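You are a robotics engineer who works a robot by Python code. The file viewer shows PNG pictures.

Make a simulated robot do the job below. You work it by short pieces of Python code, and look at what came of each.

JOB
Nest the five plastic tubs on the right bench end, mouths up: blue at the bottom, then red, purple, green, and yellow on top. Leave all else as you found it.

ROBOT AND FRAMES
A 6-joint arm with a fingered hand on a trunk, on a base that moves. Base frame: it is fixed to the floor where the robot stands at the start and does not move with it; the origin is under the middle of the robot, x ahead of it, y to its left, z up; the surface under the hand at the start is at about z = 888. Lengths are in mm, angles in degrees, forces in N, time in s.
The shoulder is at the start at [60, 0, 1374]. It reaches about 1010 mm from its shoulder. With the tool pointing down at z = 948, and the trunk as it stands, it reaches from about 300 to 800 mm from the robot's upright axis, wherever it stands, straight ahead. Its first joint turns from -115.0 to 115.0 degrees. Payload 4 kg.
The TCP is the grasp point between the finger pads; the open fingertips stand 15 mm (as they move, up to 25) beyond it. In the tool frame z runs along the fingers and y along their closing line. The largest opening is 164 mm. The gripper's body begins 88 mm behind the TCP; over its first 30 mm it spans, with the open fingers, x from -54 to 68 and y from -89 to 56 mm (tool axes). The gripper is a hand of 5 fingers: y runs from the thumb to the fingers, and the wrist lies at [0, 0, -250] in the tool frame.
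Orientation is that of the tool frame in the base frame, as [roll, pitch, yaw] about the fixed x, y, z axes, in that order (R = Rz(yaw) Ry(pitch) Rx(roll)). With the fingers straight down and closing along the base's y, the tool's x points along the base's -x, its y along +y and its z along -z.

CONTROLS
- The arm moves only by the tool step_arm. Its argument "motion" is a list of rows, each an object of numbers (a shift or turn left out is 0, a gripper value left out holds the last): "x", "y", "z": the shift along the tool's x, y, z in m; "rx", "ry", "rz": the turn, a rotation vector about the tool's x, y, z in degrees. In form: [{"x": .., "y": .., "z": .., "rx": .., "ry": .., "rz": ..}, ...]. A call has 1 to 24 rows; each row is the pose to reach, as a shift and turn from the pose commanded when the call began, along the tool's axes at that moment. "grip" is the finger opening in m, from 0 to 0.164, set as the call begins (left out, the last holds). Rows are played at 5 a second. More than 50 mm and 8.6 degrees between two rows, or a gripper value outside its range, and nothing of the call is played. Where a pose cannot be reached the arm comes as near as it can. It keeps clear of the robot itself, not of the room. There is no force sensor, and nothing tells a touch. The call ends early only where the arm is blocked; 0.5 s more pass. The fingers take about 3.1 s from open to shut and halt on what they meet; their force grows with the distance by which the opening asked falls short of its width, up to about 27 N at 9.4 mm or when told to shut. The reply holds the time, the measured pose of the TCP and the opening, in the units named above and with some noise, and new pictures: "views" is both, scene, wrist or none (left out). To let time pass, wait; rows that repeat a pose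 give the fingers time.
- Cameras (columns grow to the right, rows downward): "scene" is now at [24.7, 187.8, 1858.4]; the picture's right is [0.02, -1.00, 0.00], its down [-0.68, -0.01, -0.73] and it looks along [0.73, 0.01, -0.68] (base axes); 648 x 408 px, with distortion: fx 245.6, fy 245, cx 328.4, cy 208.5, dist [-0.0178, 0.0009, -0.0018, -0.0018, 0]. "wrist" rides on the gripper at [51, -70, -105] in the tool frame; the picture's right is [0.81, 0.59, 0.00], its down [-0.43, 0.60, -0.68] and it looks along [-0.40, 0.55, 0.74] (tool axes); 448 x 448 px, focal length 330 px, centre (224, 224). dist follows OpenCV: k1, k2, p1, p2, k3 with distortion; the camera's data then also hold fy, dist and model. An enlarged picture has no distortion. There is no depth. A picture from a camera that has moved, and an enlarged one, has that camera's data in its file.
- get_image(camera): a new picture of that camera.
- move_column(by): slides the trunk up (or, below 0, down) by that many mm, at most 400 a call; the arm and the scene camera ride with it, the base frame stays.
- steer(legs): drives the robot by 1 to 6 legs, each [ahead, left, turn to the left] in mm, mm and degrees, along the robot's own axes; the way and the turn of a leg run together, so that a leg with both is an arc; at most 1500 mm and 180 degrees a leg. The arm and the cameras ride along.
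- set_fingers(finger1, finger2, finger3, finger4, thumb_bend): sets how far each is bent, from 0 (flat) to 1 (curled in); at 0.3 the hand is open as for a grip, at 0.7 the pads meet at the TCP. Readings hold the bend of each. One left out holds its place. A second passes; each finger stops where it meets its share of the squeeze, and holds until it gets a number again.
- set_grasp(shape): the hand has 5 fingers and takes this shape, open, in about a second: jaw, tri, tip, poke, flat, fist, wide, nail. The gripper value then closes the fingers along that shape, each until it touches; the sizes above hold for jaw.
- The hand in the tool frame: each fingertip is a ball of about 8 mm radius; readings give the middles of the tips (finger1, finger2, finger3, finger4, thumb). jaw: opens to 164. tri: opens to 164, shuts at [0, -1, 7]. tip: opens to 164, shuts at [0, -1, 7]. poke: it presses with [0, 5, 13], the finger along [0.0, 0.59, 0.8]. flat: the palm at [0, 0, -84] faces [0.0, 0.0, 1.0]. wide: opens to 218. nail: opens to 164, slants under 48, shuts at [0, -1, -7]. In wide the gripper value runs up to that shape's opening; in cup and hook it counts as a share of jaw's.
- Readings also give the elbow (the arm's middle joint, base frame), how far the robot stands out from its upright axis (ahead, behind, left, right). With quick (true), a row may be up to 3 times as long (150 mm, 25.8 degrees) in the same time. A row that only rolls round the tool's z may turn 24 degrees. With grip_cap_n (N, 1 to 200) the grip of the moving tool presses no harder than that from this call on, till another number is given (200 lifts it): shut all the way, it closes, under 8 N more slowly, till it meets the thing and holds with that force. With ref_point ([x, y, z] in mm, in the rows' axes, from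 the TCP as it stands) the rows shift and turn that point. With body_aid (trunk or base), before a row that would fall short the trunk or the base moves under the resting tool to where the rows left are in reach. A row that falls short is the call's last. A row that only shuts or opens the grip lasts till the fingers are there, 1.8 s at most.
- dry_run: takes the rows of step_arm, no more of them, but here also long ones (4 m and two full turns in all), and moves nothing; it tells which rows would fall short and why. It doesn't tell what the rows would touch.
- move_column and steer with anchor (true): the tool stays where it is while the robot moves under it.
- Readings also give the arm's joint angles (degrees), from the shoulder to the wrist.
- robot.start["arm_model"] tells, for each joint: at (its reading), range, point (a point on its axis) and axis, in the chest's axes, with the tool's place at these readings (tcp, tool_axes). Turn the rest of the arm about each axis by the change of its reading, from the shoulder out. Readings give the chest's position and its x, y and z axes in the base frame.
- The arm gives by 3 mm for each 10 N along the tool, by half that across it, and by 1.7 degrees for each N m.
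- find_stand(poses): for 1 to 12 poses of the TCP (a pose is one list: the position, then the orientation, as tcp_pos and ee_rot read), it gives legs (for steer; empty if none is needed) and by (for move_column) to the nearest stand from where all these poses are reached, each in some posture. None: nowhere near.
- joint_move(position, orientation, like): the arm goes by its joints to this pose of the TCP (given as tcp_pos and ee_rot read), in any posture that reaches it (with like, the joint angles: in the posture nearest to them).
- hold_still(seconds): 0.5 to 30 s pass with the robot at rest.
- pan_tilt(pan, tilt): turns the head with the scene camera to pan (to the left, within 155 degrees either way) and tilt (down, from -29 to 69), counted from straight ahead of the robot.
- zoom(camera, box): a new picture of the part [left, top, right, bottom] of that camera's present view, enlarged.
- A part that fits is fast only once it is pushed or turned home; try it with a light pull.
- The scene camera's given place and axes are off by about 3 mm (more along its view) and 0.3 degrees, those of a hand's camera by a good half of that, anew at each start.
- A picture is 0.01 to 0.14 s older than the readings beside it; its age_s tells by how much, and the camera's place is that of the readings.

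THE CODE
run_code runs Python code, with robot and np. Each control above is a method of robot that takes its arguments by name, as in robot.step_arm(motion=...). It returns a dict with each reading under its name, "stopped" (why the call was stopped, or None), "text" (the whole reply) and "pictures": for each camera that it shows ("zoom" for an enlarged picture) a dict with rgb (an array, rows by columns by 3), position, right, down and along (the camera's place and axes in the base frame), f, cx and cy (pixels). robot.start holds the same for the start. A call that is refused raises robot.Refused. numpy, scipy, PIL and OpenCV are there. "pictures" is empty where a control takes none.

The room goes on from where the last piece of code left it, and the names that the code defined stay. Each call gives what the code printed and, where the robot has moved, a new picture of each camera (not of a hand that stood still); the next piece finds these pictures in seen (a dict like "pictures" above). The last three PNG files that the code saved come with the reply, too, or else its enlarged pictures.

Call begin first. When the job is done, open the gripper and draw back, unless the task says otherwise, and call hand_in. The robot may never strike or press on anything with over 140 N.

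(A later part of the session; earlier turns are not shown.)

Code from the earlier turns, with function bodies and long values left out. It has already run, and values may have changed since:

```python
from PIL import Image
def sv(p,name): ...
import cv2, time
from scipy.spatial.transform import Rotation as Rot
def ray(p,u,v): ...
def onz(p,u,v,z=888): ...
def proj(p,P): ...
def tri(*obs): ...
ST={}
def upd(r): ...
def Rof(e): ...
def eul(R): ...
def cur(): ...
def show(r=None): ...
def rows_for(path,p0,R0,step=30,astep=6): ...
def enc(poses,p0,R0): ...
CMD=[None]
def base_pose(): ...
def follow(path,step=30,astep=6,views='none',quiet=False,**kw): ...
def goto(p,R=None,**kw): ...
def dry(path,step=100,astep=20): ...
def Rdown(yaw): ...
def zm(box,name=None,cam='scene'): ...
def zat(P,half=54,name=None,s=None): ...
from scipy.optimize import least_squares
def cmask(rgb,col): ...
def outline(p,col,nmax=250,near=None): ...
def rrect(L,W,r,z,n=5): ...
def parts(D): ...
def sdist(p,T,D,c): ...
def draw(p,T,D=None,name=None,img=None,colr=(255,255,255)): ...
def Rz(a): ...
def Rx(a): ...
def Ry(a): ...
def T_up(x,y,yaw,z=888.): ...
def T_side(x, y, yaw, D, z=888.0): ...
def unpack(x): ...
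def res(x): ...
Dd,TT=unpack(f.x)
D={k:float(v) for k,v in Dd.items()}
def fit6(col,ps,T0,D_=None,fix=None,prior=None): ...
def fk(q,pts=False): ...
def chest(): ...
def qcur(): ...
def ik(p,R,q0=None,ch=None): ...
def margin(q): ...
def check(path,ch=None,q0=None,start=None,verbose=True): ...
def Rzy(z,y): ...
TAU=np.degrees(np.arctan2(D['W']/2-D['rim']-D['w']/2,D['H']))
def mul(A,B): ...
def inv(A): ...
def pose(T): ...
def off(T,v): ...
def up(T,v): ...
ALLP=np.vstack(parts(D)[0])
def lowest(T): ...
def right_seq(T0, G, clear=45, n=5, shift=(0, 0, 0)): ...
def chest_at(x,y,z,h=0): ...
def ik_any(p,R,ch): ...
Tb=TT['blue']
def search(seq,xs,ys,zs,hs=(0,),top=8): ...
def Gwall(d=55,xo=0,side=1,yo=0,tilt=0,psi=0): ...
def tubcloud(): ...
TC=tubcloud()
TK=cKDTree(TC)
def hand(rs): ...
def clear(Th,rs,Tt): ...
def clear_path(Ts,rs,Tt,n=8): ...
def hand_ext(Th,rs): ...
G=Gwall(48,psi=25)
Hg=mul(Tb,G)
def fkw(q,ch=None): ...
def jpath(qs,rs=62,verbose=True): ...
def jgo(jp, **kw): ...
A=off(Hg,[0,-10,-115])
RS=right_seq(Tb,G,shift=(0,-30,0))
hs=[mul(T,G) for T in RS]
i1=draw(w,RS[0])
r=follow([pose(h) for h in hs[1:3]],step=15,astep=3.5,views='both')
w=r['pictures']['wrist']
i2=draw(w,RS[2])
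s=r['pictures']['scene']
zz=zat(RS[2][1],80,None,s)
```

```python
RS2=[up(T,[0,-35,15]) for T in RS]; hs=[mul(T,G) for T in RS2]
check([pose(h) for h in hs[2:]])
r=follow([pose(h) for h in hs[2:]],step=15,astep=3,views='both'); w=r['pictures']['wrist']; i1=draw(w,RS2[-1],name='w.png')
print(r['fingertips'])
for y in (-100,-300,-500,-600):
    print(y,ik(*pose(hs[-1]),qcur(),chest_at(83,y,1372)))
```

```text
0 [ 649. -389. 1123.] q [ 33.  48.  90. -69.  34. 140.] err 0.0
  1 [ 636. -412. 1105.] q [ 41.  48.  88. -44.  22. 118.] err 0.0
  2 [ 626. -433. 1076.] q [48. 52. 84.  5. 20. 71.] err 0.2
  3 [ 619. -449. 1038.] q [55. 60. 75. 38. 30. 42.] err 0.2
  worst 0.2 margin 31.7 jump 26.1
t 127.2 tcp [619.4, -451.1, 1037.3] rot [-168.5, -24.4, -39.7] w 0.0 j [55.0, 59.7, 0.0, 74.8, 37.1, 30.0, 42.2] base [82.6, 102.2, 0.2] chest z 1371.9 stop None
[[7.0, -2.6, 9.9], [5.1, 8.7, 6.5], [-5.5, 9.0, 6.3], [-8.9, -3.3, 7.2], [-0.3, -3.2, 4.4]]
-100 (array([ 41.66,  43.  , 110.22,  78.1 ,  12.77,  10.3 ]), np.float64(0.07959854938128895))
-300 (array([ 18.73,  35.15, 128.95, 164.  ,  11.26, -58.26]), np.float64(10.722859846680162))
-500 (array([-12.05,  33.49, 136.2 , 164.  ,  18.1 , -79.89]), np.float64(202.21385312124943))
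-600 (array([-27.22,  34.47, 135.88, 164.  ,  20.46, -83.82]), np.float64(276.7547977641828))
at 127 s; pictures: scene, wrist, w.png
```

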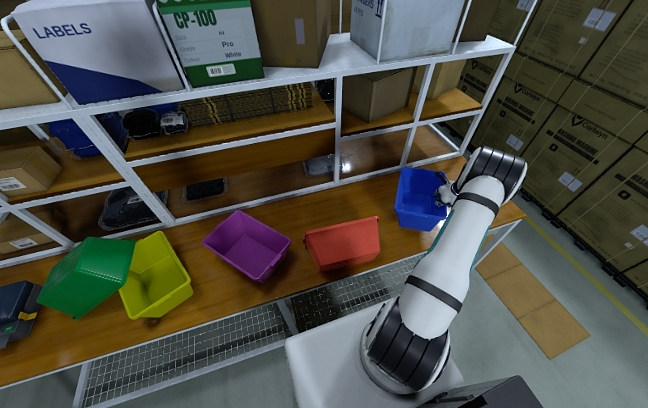

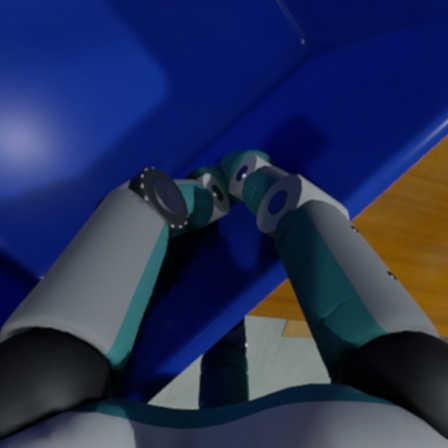

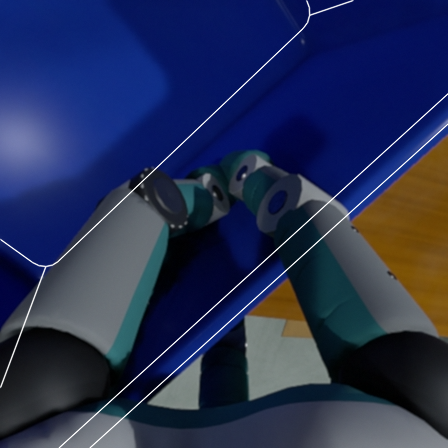

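```python
def Th(): p,R=cur(); return R,p
def Tc(): p,R=base_pose(); return R,p
s=r['pictures']['scene']; zz=zat(RS2[-1][1]+[0,0,60],65,None,s); Tn=fit6('blue',[zz],RS2[-1],prior=0.05); i1=draw(zz,Tn)
print('lowest',lowest(Tn))
r=upd(robot.steer(legs=[[-20,-420,0]])); CMD[0]=None; show()
STACK=T_up(700,-720,180,886)
tgt=mul(up(STACK,[0,0,60]),G); check([pose(tgt)]); check([pose(tgt),pose(mul(STACK,G))],verbose=True)
Image.fromarray(i1).save('z.png')
```

```text
blue t [ 709.7  -439.56  875.38] eul [  5.22  12.14 144.59] med 3.83 p90 28.73
lowest 844.7160525571003
t 130.5 tcp [592.0, -871.5, 1036.5] rot [-168.5, -24.4, -40.1] w 0.0 j [55.0, 59.6, 0.0, 74.9, 37.1, 30.0, 42.2] base [58.8, -312.5, -0.7] chest z 1370.4 stop None
  0 [ 697. -807. 1038.] q [48. 72. 50. 32. 53. 25.] err 0.0
  worst 0.0 margin 28.4 jump 7.0
  0 [ 697. -807. 1038.] q [48. 72. 50. 32. 53. 25.] err 0.0
  1 [ 697. -807.  978.] q [48. 79. 45. 33. 51. 24.] err 0.0
  worst 0.0 margin 28.4 jump 7.0
at 130 s; pictures: scene, wrist, z.png
```

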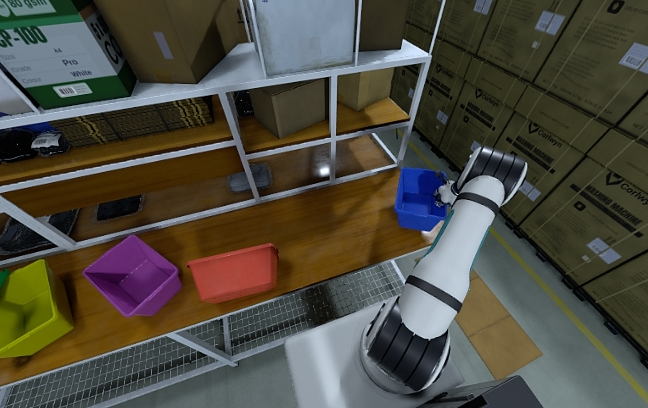

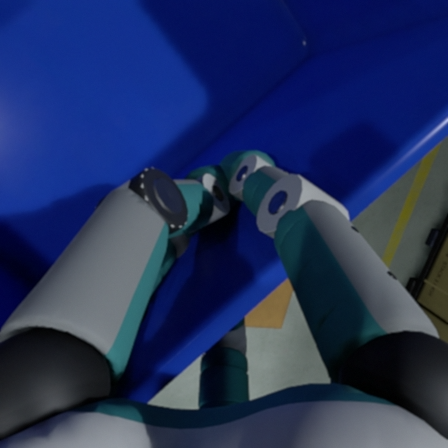

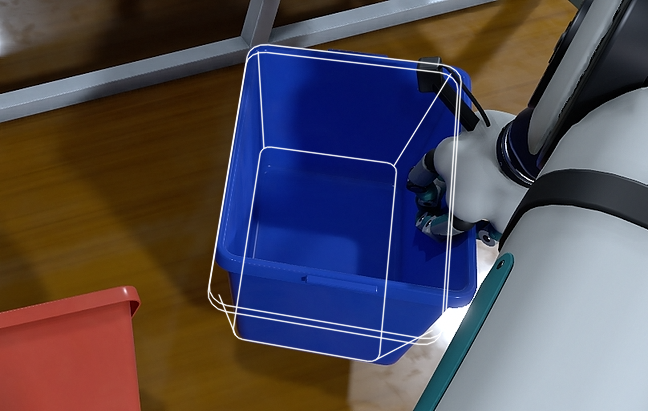

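```python
def robot_mask(p,rs=30):
    H,W=p['rgb'].shape[:2]; m=np.zeros((H,W),np.uint8); T=Th(); S=[]
    for n,(P,r) in hand(rs).items(): S+=[(q,r+4) for q in P@T[0].T+T[1]]
    cp,cR=chest(); _,_,J=fk(qcur(),True); J=[cR@o+cp for o,a in J]
    for a,b,r in ((J[1],J[2],80),(J[2],J[4],65)): S+=[(q,r) for q in np.linspace(a,b,12)]
    for q,r in S:
        dz=(q-p['position'])@p['along']
        if dz>r*1.2:
            u=proj(p,q)[0]
            if np.abs(u).max()<1e4: cv2.circle(m,(int(u[0]),int(u[1])),int(r*p['f']/dz),1,-1)
    return m
def outline2(p,col,nmax=250):
    c=outline(p,col,100000)
    if len(c)==0: return c
    if 'rm' not in p: p['rm']=robot_mask(p)
    ci=c.astype(int); c=c[p['rm'][ci[:,1],ci[:,0]]==0]
    return c[::max(1,len(c)//nmax)]
def fitheld(col,ps,T0,pin,wt=0.5):
    cs=[outline2(p,col) for p in ps]
    def mk(x):
        R=Rot.from_rotvec(np.radians(x[3:])).as_matrix(); return (R@T0[0],pin+R@(T0[1]-pin)+x[:3])
    def rs(x): return np.concatenate([sdist(p,mk(x),D,c) for p,c in zip(ps,cs) if len(c)]+[np.repeat(x[:3]*wt,8)])
    f=least_squares(rs,np.zeros(6),loss='soft_l1',f_scale=1.5,x_scale=[5,5,5,2,2,2])
    f=least_squares(rs,f.x,loss='cauchy',f_scale=1.5,x_scale=[5,5,5,2,2,2])
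    T=mk(f.x); print(col,'t',T[1],'eul',eul(T[0]),'dx',f.x,'low %.1f med %.2f p90 %.2f'%(lowest(T),np.median(np.abs(f.fun)),np.percentile(np.abs(f.fun),90)))
    return T
r=follow([pose(tgt)],step=20,astep=3)
r=upd(robot.pan_tilt(pan=-45,tilt=50)); s=r['pictures']['scene']
Te=mul(Th(),inv(G)); zz=zat(Te[1]+[0,0,60],60,None,s); Tn=fitheld('blue',[zz],Te,Th()[1]); draw(zz,Tn,name='z.png')
print(onz(s,*proj(s,[460,-925,886])[0]))
```

```text
t 133.5 tcp [696.8, -808.3, 1038.3] rot [-168.1, -24.6, -5.2] w 0.0 j [48.0, 71.7, 0.0, 50.5, 32.8, 52.6, 24.9] base [58.8, -312.5, -0.7] chest z 1370.4 stop None
blue t [ 720.63 -752.28  882.53] eul [  6.7    7.3  173.38] dx [ -0.84 -17.52 -55.48  -7.26  -6.8   -6.84] low 859.9 med 0.52 p90 4.96
[ 459.18 -923.49  888.  ]
at 135 s; pictures: scene, wrist, z.png
```

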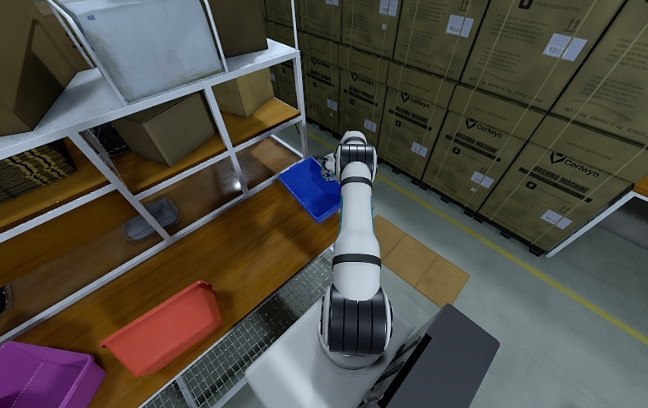

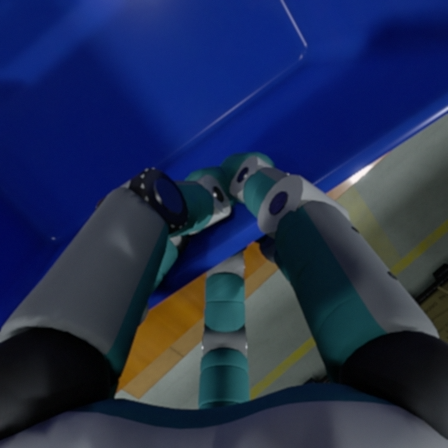

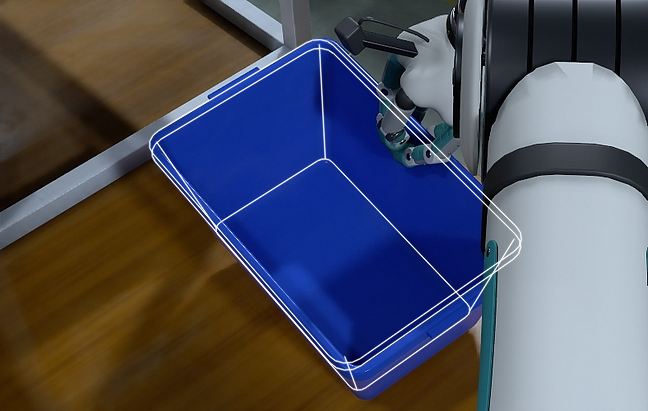

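```python
print(ST['fingertips'])
def cmask(rgb,col):
    h=cv2.cvtColor(cv2.GaussianBlur(rgb,(3,3),0),cv2.COLOR_RGB2HSV).astype(int); H,S,V=h[...,0],h[...,1],h[...,2]
    m={'purple':(H>133)&(H<165)&(S>90)&(V>15),'red':((H<9)|(H>172))&(S>80)&(V>20),'blue':(H>106)&(H<133)&(S>110)&(V>15),
       'green':(H>60)&(H<84)&(S>130)&(V>15),'yellow':(H>25)&(H<42)&(S>150)&(V>30)}[col]
    m=cv2.morphologyEx(m.astype(np.uint8),cv2.MORPH_OPEN,np.ones((3,3),np.uint8))
    m=cv2.morphologyEx(m,cv2.MORPH_CLOSE,np.ones((5,5),np.uint8))
    return m
w=seen['wrist']
def linedist(p,A,B,uv):
    # pixel distance of the points uv from the picture of the 3D line AB
    n=np.cross(A-p['position'],B-p['position']); n/=np.linalg.norm(n)
    return np.array([ray(p,*q)[1]@n*p['f'] for q in uv])
def fitheld(col,ps,T0,pin,wt=1.0,rimpts=None,side=1):
    cs=[outline2(p,col) for p in ps]
    G0=Gwall(20,side=side)
    def mk(x):
        R=Rot.from_rotvec(np.radians(x[3:])).as_matrix(); return (R@T0[0],pin+R@(T0[1]-pin)+x[:3])
    def rs(x):
        T=mk(x); Tw=mul(T,G0); e=[sdist(p,T,D,c) for p,c in zip(ps,cs) if len(c)]
        e.append(np.repeat((pin-Tw[1])@Tw[0][:,1]*wt,25))
        if rimpts:
            A=T[0]@[-100,side*(D['W']/2-2),D['H']]+T[1]; B=T[0]@[100,side*(D['W']/2-2),D['H']]+T[1]
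            e.append(np.repeat(linedist(rimpts[0],A,B,rimpts[1])*0.3,10))
        return np.concatenate(e)
    f=least_squares(rs,np.zeros(6),loss='soft_l1',f_scale=1.5,x_scale=[5,5,5,2,2,2])
    f=least_squares(rs,f.x,loss='cauchy',f_scale=1.5,x_scale=[5,5,5,2,2,2])
    T=mk(f.x); print(col,'t',T[1],'eul',eul(T[0]),'pinch in tub',T[0].T@(pin-T[1]),'low %.1f med %.2f p90 %.2f'%(lowest(T),np.median(np.abs(f.fun)),np.percentile(np.abs(f.fun),90)))
    return T
def pinpt(): T=Th(); return T[1]+T[0]@[0,3,7]
Tn=fitheld('blue',[zz],up(Te,[0,0,-25]),pinpt(),rimpts=(w,[(152,308),(268,234),(385,158),(446,108)]))
Image.fromarray(np.hstack([draw(zz,Tn),draw(w,Tn)[:411]])).save('z.png')
```

```text
[[8.4, -2.1, 9.3], [3.7, 9.8, 6.4], [-6.2, 10.7, 6.1], [-8.5, -3.3, 7.0], [-0.3, -3.2, 4.4]]
blue t [ 684.01 -732.59  919.58] eul [  7.49   4.71 172.08] pinch in tub [-35.57  88.17  98.73] low 901.2 med 0.50 p90 4.55
at 135 s; pictures: z.png
```

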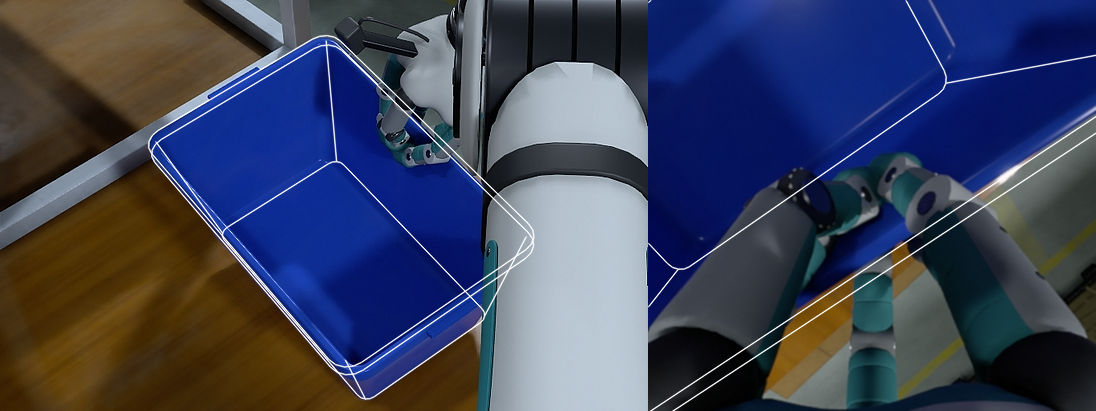

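```python
p,R=base_pose()
r=goto(p+[5,0,-36],step=6,views='both'); s=r['pictures']['scene']; w=r['pictures']['wrist']
zz=zat(STACK[1]+[0,0,60],60,None,s); 
cs=outline2(zz,'blue')
def fitflat(col,ps,T0,zfree=False):
    cs=[outline2(p,col) for p in ps]; y0=eul(T0[0])[2]
    mk=lambda x:T_up(T0[1][0]+x[0],T0[1][1]+x[1],y0+x[2],T0[1][2]+(x[3] if zfree else 0))
    rs=lambda x:np.concatenate([sdist(p,mk(x),D,c) for p,c in zip(ps,cs) if len(c)])
    f=least_squares(rs,np.zeros(4),loss='soft_l1',f_scale=1.5); f=least_squares(rs,f.x,loss='cauchy',f_scale=1.5)
    T=mk(f.x); print(col,'t',T[1],'yaw %.1f med %.2f p90 %.2f'%(eul(T[0])[2],np.median(np.abs(f.fun)),np.percentile(np.abs(f.fun),90))); return T
Tn=fitflat('blue',[zz],STACK); print(Tn[0].T@(pinpt()-Tn[1]))
Image.fromarray(np.hstack([draw(zz,Tn),draw(w,Tn)[:411]])).save('z.png')
```

```text
t 136.6 tcp [700.7, -806.6, 1004.2] rot [-167.4, -24.1, -5.6] w 0.0 j [47.7, 77.5, 0.0, 44.6, 32.5, 53.4, 25.8] base [58.8, -312.5, -0.7] chest z 1371.2 stop None
blue t [ 683.63 -721.55  886.  ] yaw 174.0 med 0.41 p90 3.79
[-28.87  84.2  111.37]
at 137 s; pictures: scene, wrist, z.png
```

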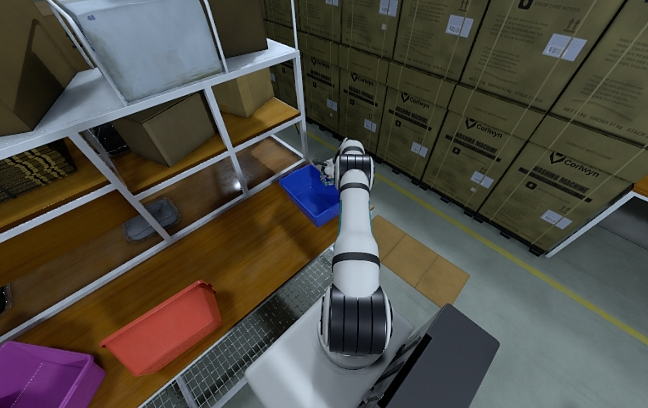

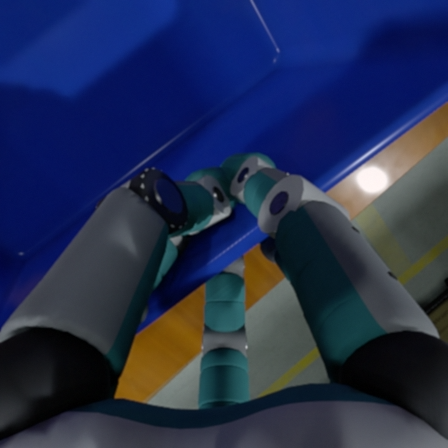

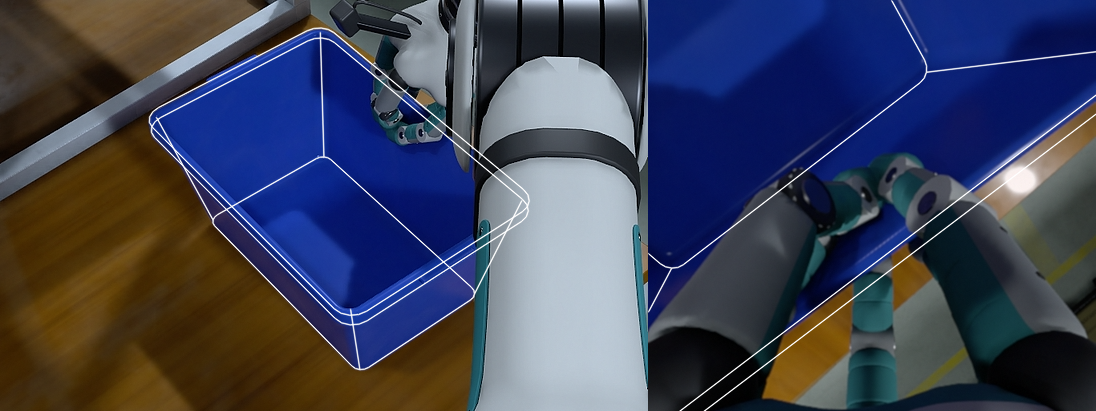

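```python
H0=Tc()
r=follow([pose(H0)]*8,grip=0.11)
r=follow([pose(off(H0,[0,-6,0])),pose(up(off(H0,[0,-6,-40]),[0,0,50]))],step=12)
r=goto([560,-850,1300],Rdown(180),step=35,astep=7,views='both'); s=r['pictures']['scene']
zb=zat(STACK[1]+[0,0,60],60,None,s); TT['blue']=fitflat('blue',[zb],Tn)
r=upd(robot.pan_tilt(pan=10,tilt=50)); s=r['pictures']['scene']
zr=zat(TT['red'][1]+[50,0,30],70,None,s)
def fitside(col,ps,x0,z=886):
    cs=[outline2(p,col) for p in ps]
    mk=lambda x:T_side(x[0],x[1],x[2],D,z)
    rs=lambda x:np.concatenate([sdist(p,mk(x),D,c) for p,c in zip(ps,cs) if len(c)])
    f=least_squares(rs,np.array(x0,float),loss='soft_l1',f_scale=1.5); f=least_squares(rs,f.x,loss='cauchy',f_scale=1.5)
    print(col,f.x,'med %.2f p90 %.2f'%(np.median(np.abs(f.fun)),np.percentile(np.abs(f.fun),90))); return mk(f.x),f.x
TT['red'],xr=fitside('red',[zr],[502,22,82])
Image.fromarray(np.hstack([draw(zb,TT['blue']),draw(zr,TT['red'])])).save('z.png')
```

```text
t 140.6 tcp [701.8, -806.4, 1002.2] rot [-168.0, -24.7, -5.4] w 110.6 j [47.7, 77.1, 0.0, 45.7, 33.2, 52.2, 24.8] base [58.8, -312.5, -0.7] chest z 1371.1 stop None
t 142.8 tcp [685.4, -806.8, 1088.5] rot [-168.0, -24.7, -5.4] w 110.6 j [48.8, 65.0, 0.0, 55.8, 32.3, 54.4, 25.3] base [58.8, -312.5, -0.7] chest z 1371.1 stop None
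t 145.3 tcp [558.8, -849.9, 1300.0] rot [-180.0, -0.1, -0.1] w 110.6 j [50.0, 47.3, 0.0, 52.6, 0.0, 79.9, 39.7] base [58.8, -312.5, -0.7] chest z 1371.1 stop None
blue t [ 683.44 -722.49  886.  ] yaw 174.3 med 0.57 p90 3.46
red [507.2   24.37  85.01] med 0.40 p90 3.00
at 147 s; pictures: scene, wrist, z.png
```

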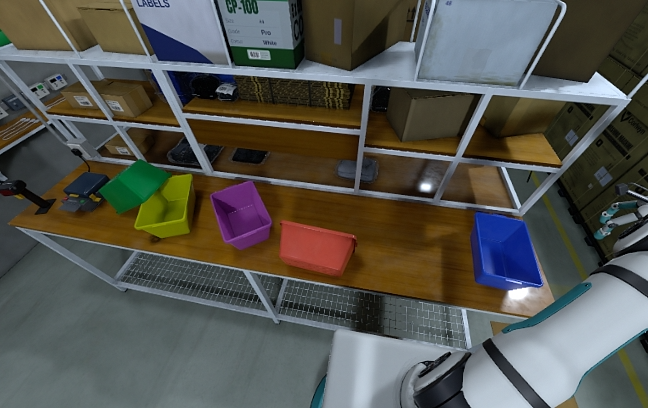

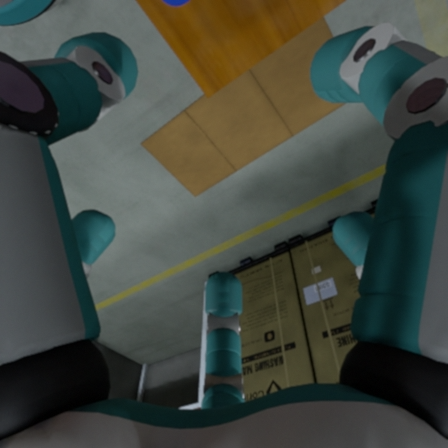

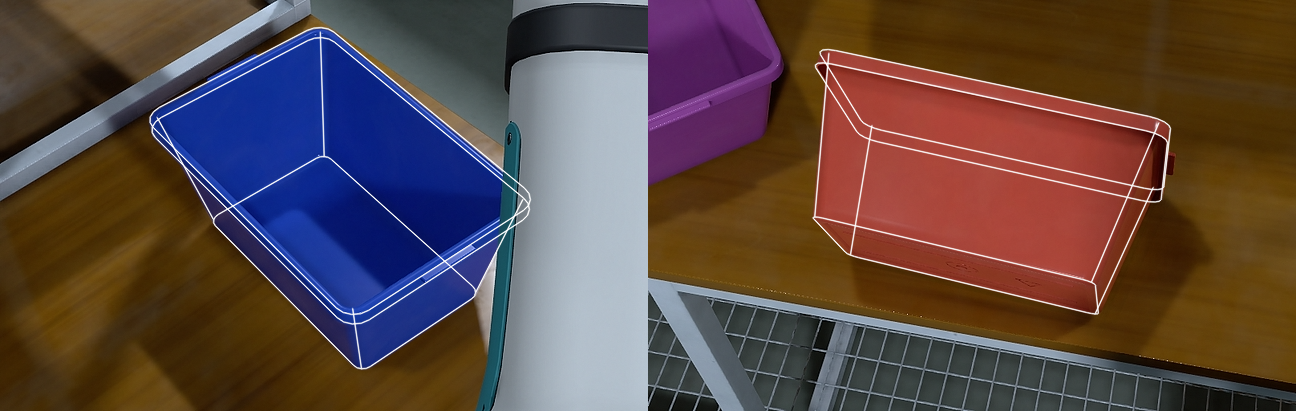

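```python
def Gtop(depth=20,xo=45,ur=74,tilt=0):
    t=np.radians(TAU); u=np.array([0,np.sin(t),np.cos(t)]); n=np.array([0,np.cos(t),-np.sin(t)])
    B=np.array([xo,D['w']/2,0]); R=Rzy(-n,u)@Rx(tilt)
    return R,B+u*ur-n*depth-7*R[:,2]
for dep,xo in [(8,0),(18,45),(22,50),(22,-50)]:
    G2=Gtop(dep,xo); I=(np.eye(3),np.zeros(3))
    print(dep,xo,'open',clear(G2,[117,102,102,117,102],I))
    for r_ in (92,86,80,74): c_=clear(G2,[117,r_,r_,117,r_],I); print('   r',r_,c_['f2'],c_['f3'],c_['th'])
G2=Gtop(22,-50); Hr=mul(TT['red'],G2); print(Hr)
Tr2=T_side(700,-230,172,D,886)
for b in [(59,-312),(59,-150),(0,-100)]:
  for z in (1250,1372):
    ch=chest_at(*b,z); q,e=ik(*pose(off(Hr,[0,0,-80])),[-20,40,90,0,30,0],ch); print(b,z,q.round(),e)
    check([pose(Hr),pose(up(Hr,[130,-40,0])),pose(mul(Tr2,G2))],ch,q,pose(off(Hr,[0,0,-80])))
```

```text
8 0 open {'f1': 1.1, 'f2': 7.7, 'f3': 7.7, 'f4': 1.1, 'th': 16.3, 'palm': 75.3, 'wrist': 94.0, 'cam': 86.0}
   r 92 0.4 0.4 6.8
   r 86 -3.5 -3.5 1.3
   r 80 -7.2 -7.2 -4.2
   r 74 -6.6 -6.6 -7.6
18 45 open {'f1': 17.0, 'f2': 3.9, 'f3': 4.0, 'f4': -7.7, 'th': 12.0, 'palm': 65.4, 'wrist': 84.0, 'cam': 76.0}
   r 92 -1.8 -1.9 4.1
   r 86 -4.7 -4.7 -0.4
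   r 80 -7.4 -7.2 -6.2
   r 74 -6.4 -6.9 -7.3
22 50 open {'f1': 18.0, 'f2': 2.2, 'f3': 2.2, 'f4': -6.8, 'th': 10.2, 'palm': 61.5, 'wrist': 80.0, 'cam': 72.0}
   r 92 -3.3 -3.2 3.2
   r 86 -5.9 -6.0 -1.0
   r 80 -7.6 -7.3 -6.3
   r 74 -7.4 -7.5 -7.1
22 -50 open {'f1': -6.8, 'f2': 2.2, 'f3': 2.2, 'f4': 18.0, 'th': 10.2, 'palm': 61.5, 'wrist': 80.0, 'cam': 72.0}
   r 92 -3.2 -3.3 3.2
   r 86 -6.0 -5.9 -1.0
   r 80 -7.3 -7.6 -6.3
   r 74 -7.5 -7.4 -7.1
(array([[ 0.09,  0.9 ,  0.42],
       [ 1.  , -0.08, -0.04],
       [ 0.  ,  0.43, -0.9 ]]), array([ 558.16,  -30.27, 1041.18]))
(59, -312) 1250 [-45.  10. 124. -35.  34.  77.] 0.0035129553652238324
  0 [ 558.  -30. 1041.] q [-41.  21. 121. -44.  26.  85.] err 0.0
  1 [ 688.  -70. 1041.] q [-29.  31. 105. -32.  26.  61.] err 0.0
  2 [ 757. -182. 1041.] q [ -2.  44.  82.  32.  53. -99.] err 0.0
  worst 0.2 margin 24.1 jump 23.3
(59, -312) 1372 [-45.  26. 125. -58.  22. 103.] 0.01227651327010014
  0 [ 558.  -30. 1041.] q [-41.  38. 119. -76.  19. 119.] err 0.0
  1 [ 688.  -70. 1041.] q [-29.  46. 103. -54.  17.  84.] err 0.0
  2 [ 757. -182. 1041.] q [  -2.   57.   80.   36.   45. -106.] err 0.0
  worst 0.2 margin 24.5 jump 48.7
(59, -150) 1250 [-24.  -3. 140. -30.  24.  55.] 0.27031757414986646
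  0 [ 558.  -30. 1041.] q [-21.  11. 137. -50.  14.  73.] err 0.2
  1 [ 688.  -70. 1041.] q [-11.  25. 116. -24.  17.  38.] err 0.0
  2 [ 757. -182. 1041.] q [  12.   46.   78.   29.   61. -110.] err 0.0
  worst 0.2 margin 8.5 jump 27.6
(59, -150) 1372 [-24.  16. 141. -91.  12. 118.] 0.12716446758003835
  0 [ 558.  -30. 1041.] q [ -21.   32.  134. -129.   14.  154.] err 0.3
  1 [ 688.  -70. 1041.] q [-11.  41. 114. -79.   7.  94.] err 0.1
  2 [ 757. -182. 1041.] q [  12.   59.   76. -148.  -52.   64.] err 0.0
  worst 0.3 margin 8.9 jump 42.4
(0, -100) 1250 [-13.   3. 133. -21.  22.  36.] 0.10419239993403118
  0 [ 558.  -30. 1041.] q [-12.  16. 129. -34.  12.  49.] err 0.1
  1 [ 688.  -70. 1041.] q [ -4.  31. 106. -12.  19.  20.] err 0.0
  2 [ 757. -182. 1041.] q [  15.   59.   56.   27.   71. -107.] err 0.0
  worst 0.1 margin 10.1 jump 22.8
(0, -100) 1372 [-13.  20. 135. -83.   8. 100.] 0.0552438350017049
  0 [ 558.  -30. 1041.] q [ -12.   35.  127. -131.    9.  146.] err 0.0
  1 [ 688.  -70. 1041.] q [ -4.  45. 103. -32.   7.  41.] err 0.1
  2 [ 757. -182. 1041.] q [  15.   70.   53.   28.   63. -112.] err 0.0
  worst 0.3 margin 16.1 jump 46.4
at 147 s; pictures: none, as the robot has not moved
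```

```python
upd(robot.move_column(by=-110)); CMD[0]=None
G2=Gtop(20,-50,78); Hr=mul(TT['red'],G2); pre=off(Hr,[0,0,-130])
qp,e=ik(*pose(pre),[-45,10,124,-35,34,77]); print(qp,e)
jp=jpath([qp]); print({k:min(min(clear(T,117,TT[k]).values()) for T in jp) for k in ('red','blue','purple')})
```

```text
[-47.57   5.02 123.66 -31.83  39.7   74.68] 0.008053709136361616
hand box [ 355. -887. 1121.] [ 797.   57. 1487.] 26
{'red': 64.1, 'blue': 166.3, 'purple': 232.7}
at 149 s; pictures: scene, wrist
```

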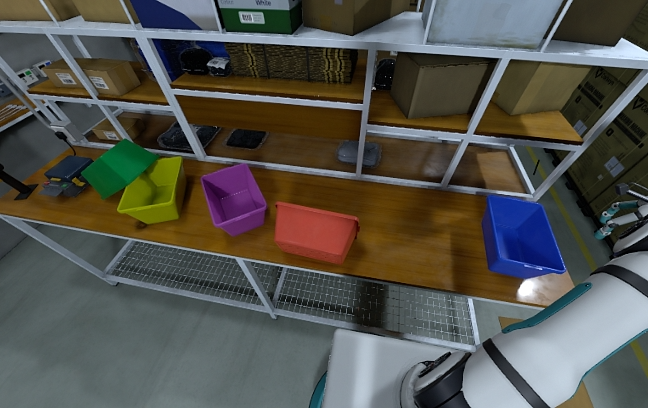

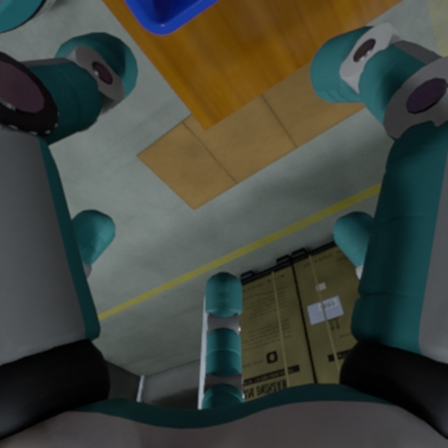

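```python
r=jgo(jp)
upd(robot.set_fingers(finger1=0.1,finger2=0.1,finger3=0.1,finger4=0,thumb_bend=0.1)); robot.hold_still(seconds=1)
r=upd(robot.step_arm(motion=[{}],views='both')); w=r['pictures']['wrist']; s=r['pictures']['scene']; print(r['fingertips'])
upd(robot.set_fingers(finger1=1.0)); r=upd(robot.hold_still(seconds=3)); print(r['fingertips'],r['bend'])
zz=zat(Th()[1]+[0,0,-10],85,None,s)
im=draw(zz,TT['red'])
for q in proj(zz,np.array(ST['fingertips'])@Th()[0].T+Th()[1]): cv2.circle(im,(int(q[0]),int(q[1])),8,(255,255,0),1)
Image.fromarray(np.hstack([im,draw(w,TT['red'])[:411]])).save('z.png')
```

```text
t 155.8 tcp [509.1, -24.4, 1160.6] rot [154.8, -0.1, 84.7] w 110.6 j [-47.1, 5.2, 0.0, 123.5, -31.6, 39.5, 74.5] base [58.8, -312.5, -0.7] chest z 1261.6 stop None
[[109.0, -35.0, -7.6], [67.8, 91.8, -8.6], [-67.3, 91.5, -8.0], [-112.0, -36.0, -10.5], [0.5, -113.8, -8.4]]
[[-21.0, 6.4, -47.3], [67.8, 91.8, -8.6], [-67.3, 91.5, -8.0], [-112.0, -36.0, -10.5], [0.5, -113.8, -8.4]] [1.0, 0.1, 0.1, 0.0, 0.0]
at 163 s; pictures: scene, wrist, z.png
```

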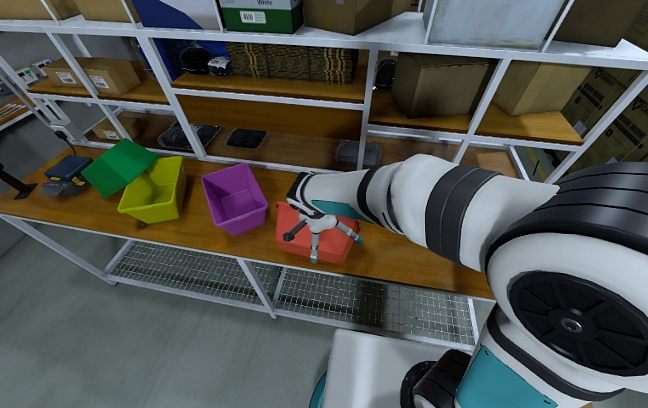

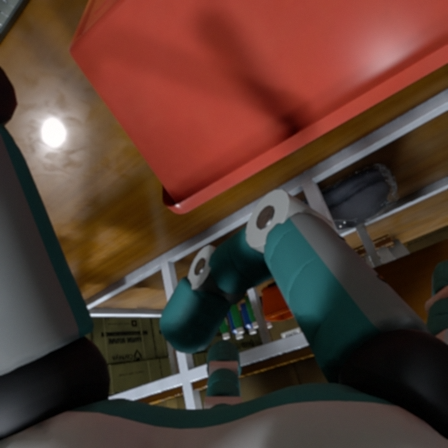

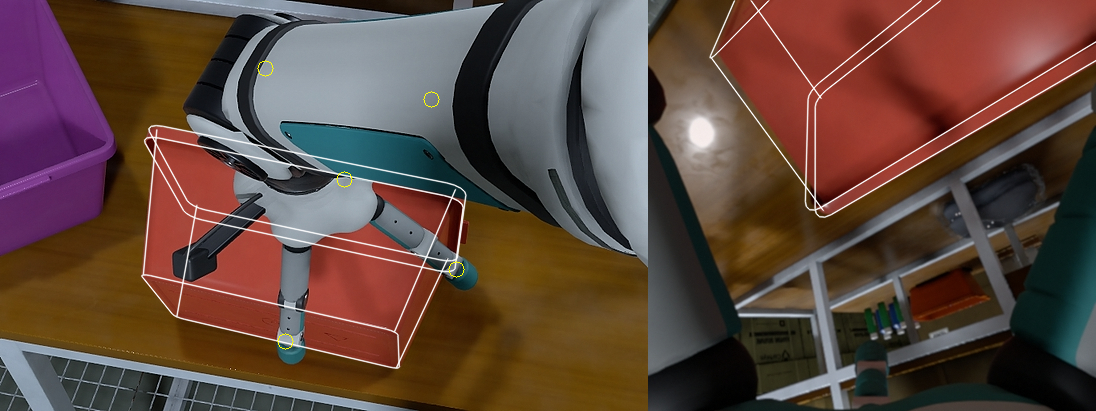

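```python
w['rm']=robot_mask(w,[113,113,113,117,113])
for z in (886,888): Tw,xw=fitside('red',[w],xr,z)
Tw,xw=fitside('red',[w],xr,887)
TT['red']=Tw; Hr=mul(Tw,G2)
r=follow([pose(off(Hr,[0,0,-50]))],step=20,views='both'); w=r['pictures']['wrist']; i1=draw(w,Tw)
r=follow([pose(off(Hr,[0,0,-12]))],step=10,views='both'); w=r['pictures']['wrist']; i2=draw(w,Tw)
Image.fromarray(np.hstack([i1,i2])).save('w.png')
zz=zat(Th()[1]+[0,0,-10],75,None,s); draw(zz,Tw,name='z.png')
```

```text
red [509.51  29.96  84.56] med 0.38 p90 0.90
red [506.95  31.5   85.  ] med 0.33 p90 1.06
red [508.22  30.76  84.77] med 0.35 p90 0.81
t 163.9 tcp [543.0, -23.5, 1089.0] rot [155.0, 0.1, 84.7] w 113.5 j [-44.0, 16.2, 0.0, 121.4, -38.2, 31.0, 79.9] base [58.8, -312.5, -0.7] chest z 1261.6 stop None
t 165.2 tcp [557.8, -23.8, 1055.3] rot [155.0, 0.1, 84.7] w 113.5 j [-42.6, 21.5, 0.0, 120.1, -42.7, 27.4, 83.8] base [58.8, -312.5, -0.7] chest z 1261.6 stop None
at 165 s; pictures: scene, wrist, w.png, z.png
```

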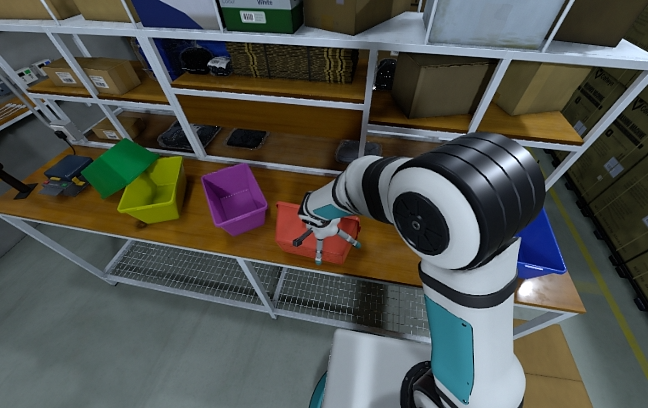

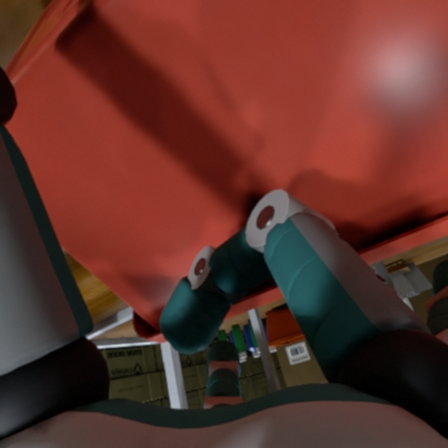

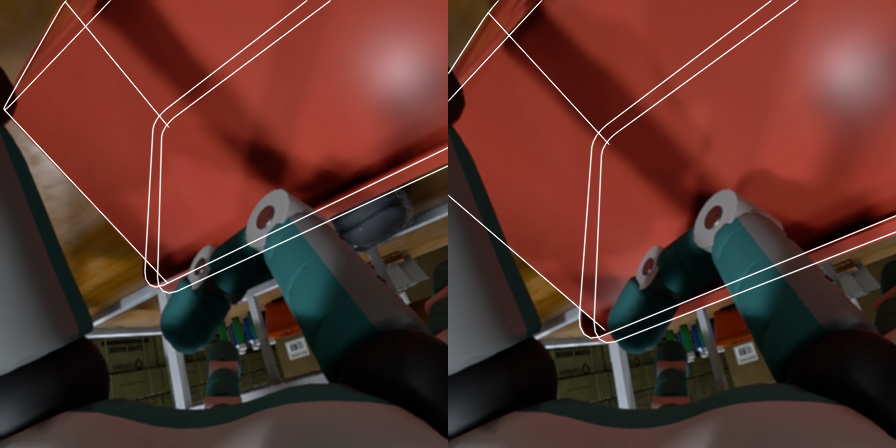

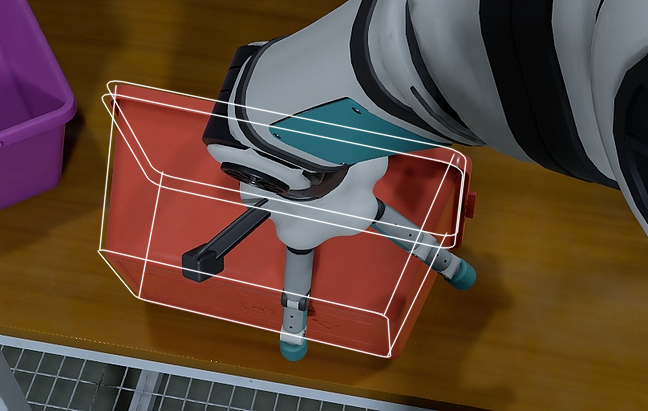

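```python
r=follow([pose(Hr)],step=6)
r=upd(robot.set_fingers(finger2=0.6,finger3=0.6,thumb_bend=0.6)); print(r['bend'])
r=upd(robot.hold_still(seconds=1.5)); print(r['fingertips'],r['bend']); show()
w=robot.get_image(camera='wrist')['pictures']['wrist']
zz=zat(Th()[1]+[0,0,-10],75,None,s)
Image.fromarray(np.hstack([draw(zz,Tw),draw(w,Tw)[:411]])).save('z.png')
```

```text
t 166.1 tcp [562.9, -24.8, 1043.9] rot [155.0, 0.1, 84.7] w 113.5 j [-42.1, 23.3, 0.0, 119.5, -44.2, 26.4, 85.1] base [58.8, -312.5, -0.7] chest z 1261.6 stop None
[1.0, 0.3, 0.3, 0.0, 0.3]
[[-21.0, 6.4, -47.3], [51.8, 74.4, 4.3], [-51.3, 75.2, 4.9], [-112.0, -36.0, -10.5], [0.6, -85.4, 10.3]] [1.0, 0.3, 0.3, 0.0, 0.3]
t 168.8 tcp [562.5, -24.8, 1043.6] rot [155.3, 0.1, 84.8] w 94.2 j [-42.0, 23.2, 0.0, 119.4, -43.4, 26.3, 84.2] base [58.8, -312.5, -0.7] chest z 1261.6 stop None
at 169 s; pictures: scene, wrist, z.png
```

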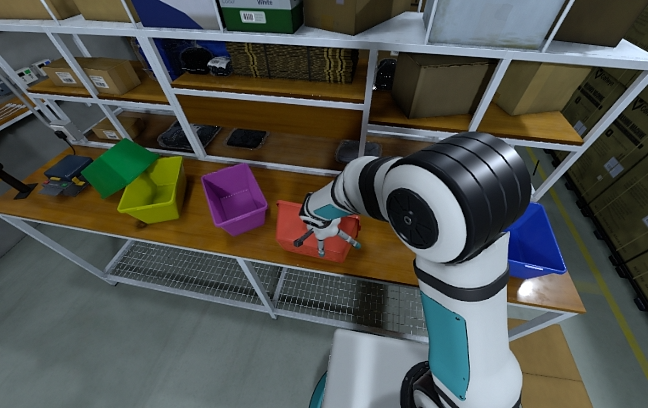

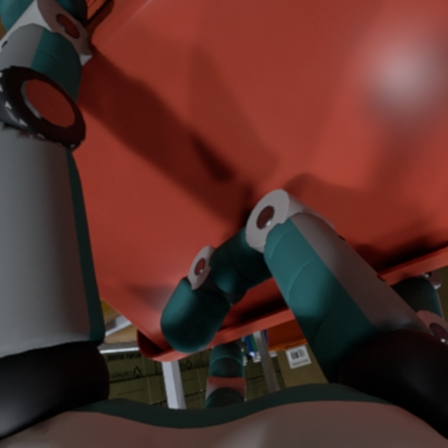

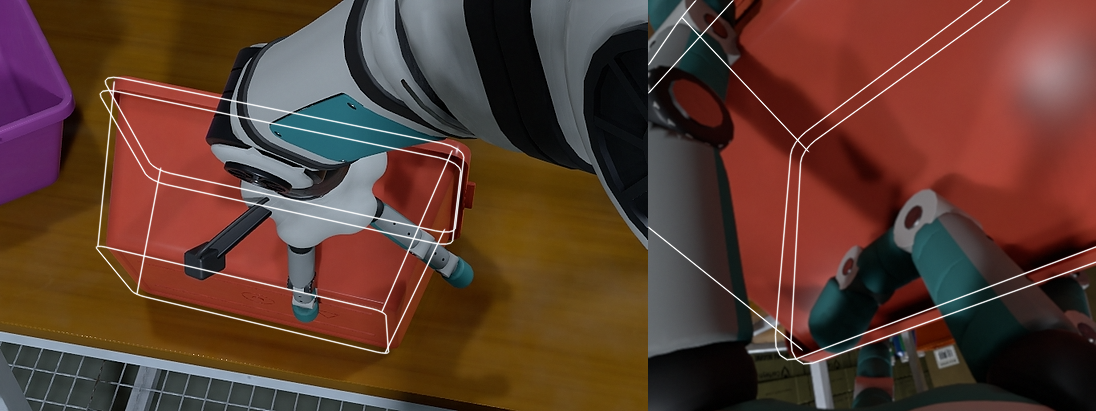

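```python
r=follow([pose(up(Hr,[120,-60,2]))],step=12,views='both'); i1=draw(r['pictures']['wrist'],mul(Th(),inv(G2))); print(r['fingertips'])
r=follow([pose(up(Hr,[130,-80,18]))],step=8,views='both'); i2=draw(r['pictures']['wrist'],mul(Th(),inv(G2))); print(r['fingertips'])
r=upd(robot.step_arm(motion=[{}]*15,views='both')); i3=draw(r['pictures']['wrist'],mul(Th(),inv(G2))); print(r['fingertips'])
Image.fromarray(np.hstack([i1,i2,i3])).save('w.png')
```

```text
t 171.9 tcp [682.5, -85.3, 1045.9] rot [155.1, 0.2, 84.6] w 94.2 j [-28.2, 30.8, 0.0, 106.7, -33.3, 24.9, 61.2] base [58.8, -312.5, -0.7] chest z 1262.2 stop None
[[-21.0, 6.4, -47.3], [51.8, 74.4, 4.3], [-51.3, 75.2, 4.9], [-112.0, -36.0, -10.5], [0.6, -85.4, 10.3]]
t 173.2 tcp [692.0, -103.8, 1062.5] rot [154.8, 0.0, 84.8] w 94.1 j [-25.8, 28.8, 0.0, 107.0, -30.5, 25.1, 56.1] base [58.8, -312.5, -0.7] chest z 1262.2 stop None
[[-21.0, 6.4, -47.3], [51.8, 74.4, 4.3], [-51.3, 75.2, 4.9], [-112.0, -36.0, -10.5], [0.6, -85.4, 10.3]]
[[-21.0, 6.4, -47.3], [51.8, 74.4, 4.3], [-51.3, 75.2, 4.9], [-112.0, -36.0, -10.5], [0.6, -85.4, 10.3]]
at 176 s; pictures: scene, wrist, w.png
```

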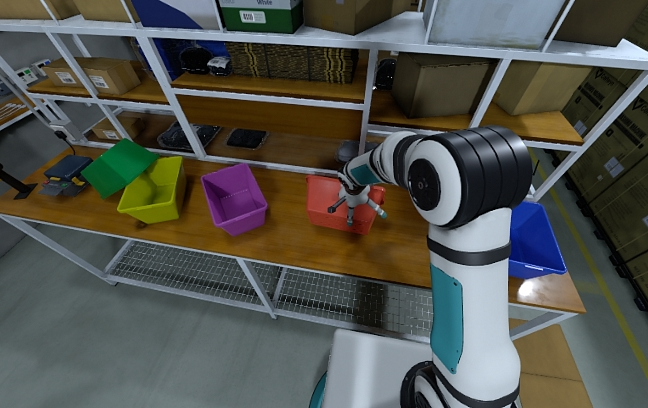

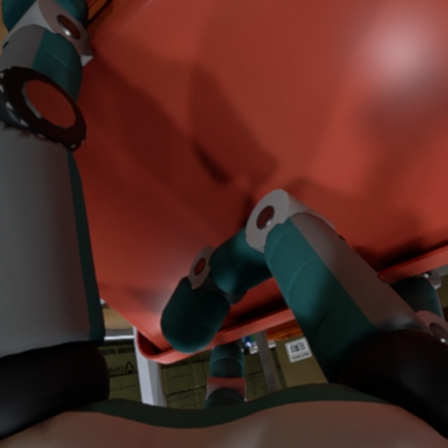

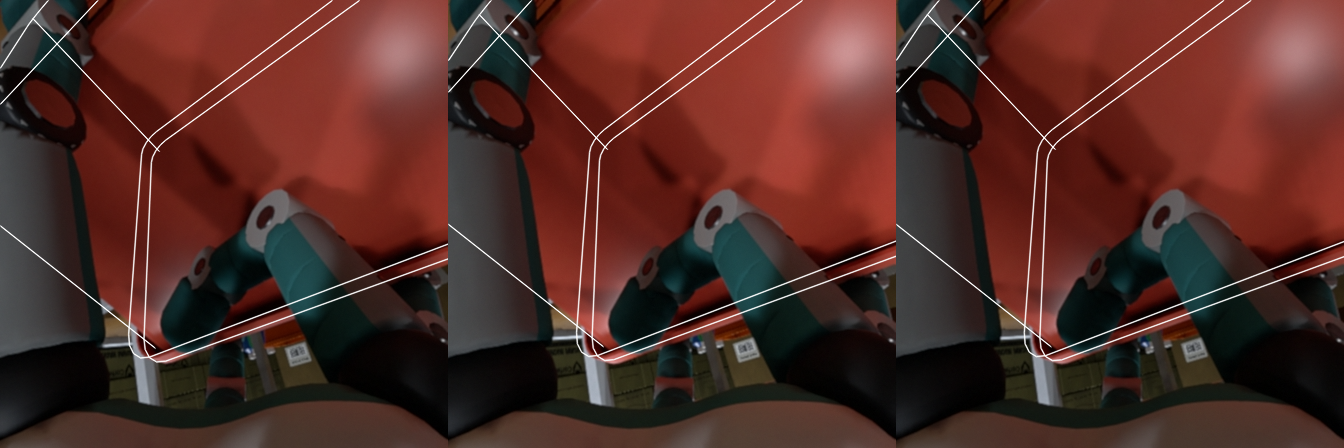

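```python
c0=np.array([0,0,60.]); Tcur=mul(Tc(),inv(G2)); Tr2=T_side(670,-250,184,D,887)
def tubpath(Ta,Tb_,n=8,c=c0):
    ca=Ta[0]@c+Ta[1]; cb=Tb_[0]@c+Tb_[1]; rv=Rot.from_matrix(Tb_[0]@Ta[0].T).as_rotvec(); o=[]
    for i in range(1,n+1):
        R=Rot.from_rotvec(rv*i/n).as_matrix()@Ta[0]; o.append((R,ca+(cb-ca)*i/n-R@c))
    return o
def box(Ts):
    P=np.vstack([ALLP@T[0].T+T[1] for T in Ts]); return P.min(0).round(),P.max(0).round()
tp=tubpath(Tcur,up(Tr2,[0,0,16])); print(box(tp))
w_=check([pose(mul(T,G2)) for T in tp])
if w_[0]<1:
    r=follow([pose(mul(T,G2)) for T in tp],step=15,astep=4,views='both'); i1=draw(r['pictures']['wrist'],mul(Th(),inv(G2)),name='w.png'); print(r['fingertips'])
```

```text
(array([ 507., -275.,  903.]), array([ 855.,   91., 1106.]))
  0 [ 699. -121. 1063.] q [-21.  28. 109. -17.  20.  28.] err 0.1
  1 [ 705. -136. 1063.] q [-17.  28. 109.   5.  18.  -7.] err 0.0
  2 [ 711. -148. 1063.] q [-13.  29. 107.  23.  22. -40.] err 0.1
  3 [ 716. -159. 1063.] q [ -9.  30. 104.  32.  28. -62.] err 0.0
  4 [ 719. -168. 1062.] q [ -7.  33. 101.  35.  35. -78.] err 0.0
  5 [ 720. -175. 1062.] q [ -5.  35.  96.  35.  43. -90.] err 0.0
  6 [ 719. -182. 1062.] q [  -3.   38.   91.   33.   50. -100.] err 0.0
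  7 [ 716. -188. 1062.] q [  -2.   41.   87.   30.   57. -110.] err 0.0
  worst 0.2 margin 23.6 jump 18.5
t 183.4 tcp [716.0, -189.5, 1060.3] rot [154.8, 0.0, -175.8] w 93.9 j [-2.4, 40.5, 0.0, 87.2, 30.4, 57.2, -110.2] base [58.8, -312.5, -0.7] chest z 1261.5 stop None
[[-21.0, 6.4, -47.3], [50.8, 75.3, 6.4], [-51.3, 75.2, 4.9], [-112.0, -36.0, -10.5], [0.2, -84.6, 10.6]]
at 183 s; pictures: scene, wrist, w.png
```

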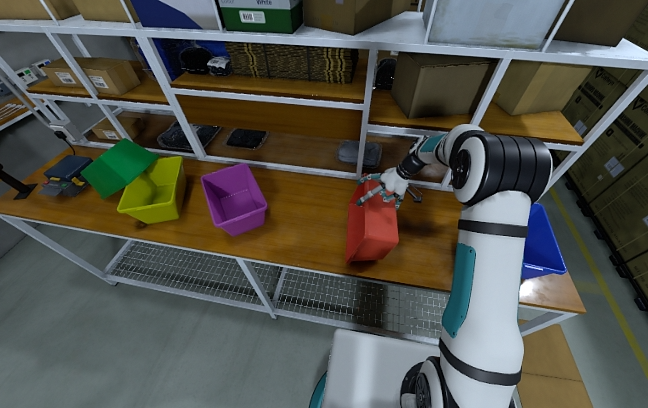

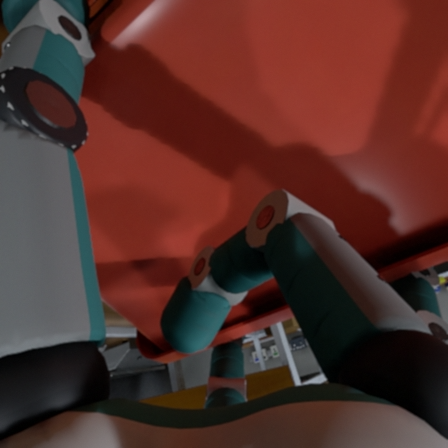

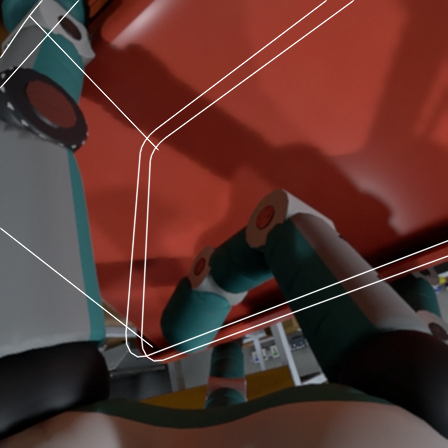

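```python
H2=mul(Tr2,G2)
r=follow([pose(H2)],step=5)
upd(robot.set_fingers(finger2=0.05,finger3=0.05,thumb_bend=0.05)); r=upd(robot.hold_still(seconds=1)); print(r['bend'])
r=follow([pose(off(H2,[0,0,-140]))],step=20)
upd(robot.set_fingers(finger1=0.1)); robot.hold_still(seconds=2.5)
r=upd(robot.step_arm(motion=[{}],views='both')); w=r['pictures']['wrist']; s=r['pictures']['scene']; w['rm']=robot_mask(w,113)
zz=zat(Tr2[1]+[0,50,30],65,None,s); zz['rm']=robot_mask(zz,113)
Ts,xs=fitside('red',[zz],[670,-250,184],886)
Tw,xw=fitside('red',[w],[670,-250,184],887); TT['red']=Tw
Image.fromarray(np.hstack([draw(zz,Tw),draw(w,Tw)[:411]])).save('z.png')
for psi in (0,10):
    G=Gwall(50,psi=psi); Hg=mul(Tw,G); print(psi,'tool z',Hg[0][:,2])
    seq=[off(Hg,[0,-12,-105]),Hg]+[mul(T,G) for T in right_seq(Tw,G,clear=25,shift=(0,-20,0))]
    o=search(seq,[0,70],[0,100,200],[1262,1370],top=4)
```

```text
t 185.1 tcp [716.5, -188.7, 1044.8] rot [154.8, -0.2, -176.0] w 93.8 j [-2.4, 42.3, 0.0, 86.7, 30.7, 56.3, -110.6] base [58.8, -312.5, -0.7] chest z 1261.6 stop None
[1.0, 0.09, 0.08, 0.0, 0.0]
t 189.1 tcp [721.2, -247.6, 1168.4] rot [154.7, -0.2, -176.1] w 115.9 j [3.3, 33.4, 0.0, 81.9, 26.6, 70.5, -108.1] base [58.8, -312.5, -0.7] chest z 1261.5 stop None
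red [ 670.65 -249.07  183.81] med 0.44 p90 1.07
red [ 670.64 -239.84  183.74] med 0.31 p90 0.87
0 tool z [ 0.06 -0.9  -0.43]
(np.float64(12.708637014711186), 70, 100, 1370, 0, np.float64(16.452936664358162), array([ -6.,  53., 101., -77.,  68., 152.]), array([39., 71., 54.,  9., 62., 43.]))
(np.float64(10.290615068627304), 70, 100, 1262, 0, np.float64(13.196064091680782), array([ -6.,  39., 106., -73.,  71., 143.]), array([39., 60., 59.,  8., 69., 44.]))
(np.float64(7.385745893757985), 70, 0, 1370, 0, np.float64(15.271530360748429), array([-17.,  55.,  97., -67.,  74., 152.]), array([32., 61., 74., 11., 52., 47.]))
(np.float64(4.80181626328536), 0, 0, 1370, 0, np.float64(12.683528676634992), array([-15.,  62.,  81., -66.,  76., 143.]), array([29., 71., 53., 10., 61., 52.]))
10 tool z [ 0.23 -0.88 -0.42]
(np.float64(16.99769117355393), 70, 100, 1262, 0, np.float64(18.57916089854949), array([ -5.,  33., 118., -85.,  64., 153.]), array([41., 54., 70., 17., 58., 36.]))
(np.float64(16.474114725019263), 0, 100, 1370, 0, np.float64(19.756047219823003), array([ -5.,  54., 100., -87.,  64., 156.]), array([38., 76., 44., 17., 60., 41.]))
(np.float64(15.26535415146644), 0, 100, 1262, 0, np.float64(15.596810650288106), array([ -5.,  40., 105., -83.,  64., 145.]), array([38., 65., 50., 16., 66., 43.]))
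(np.float64(12.370965801255238), 0, 0, 1370, 0, np.float64(18.35464567961533), array([-15.,  56.,  96., -77.,  69., 154.]), array([31., 65., 67., 20., 48., 43.]))
at 193 s; pictures: scene, wrist, z.png
```

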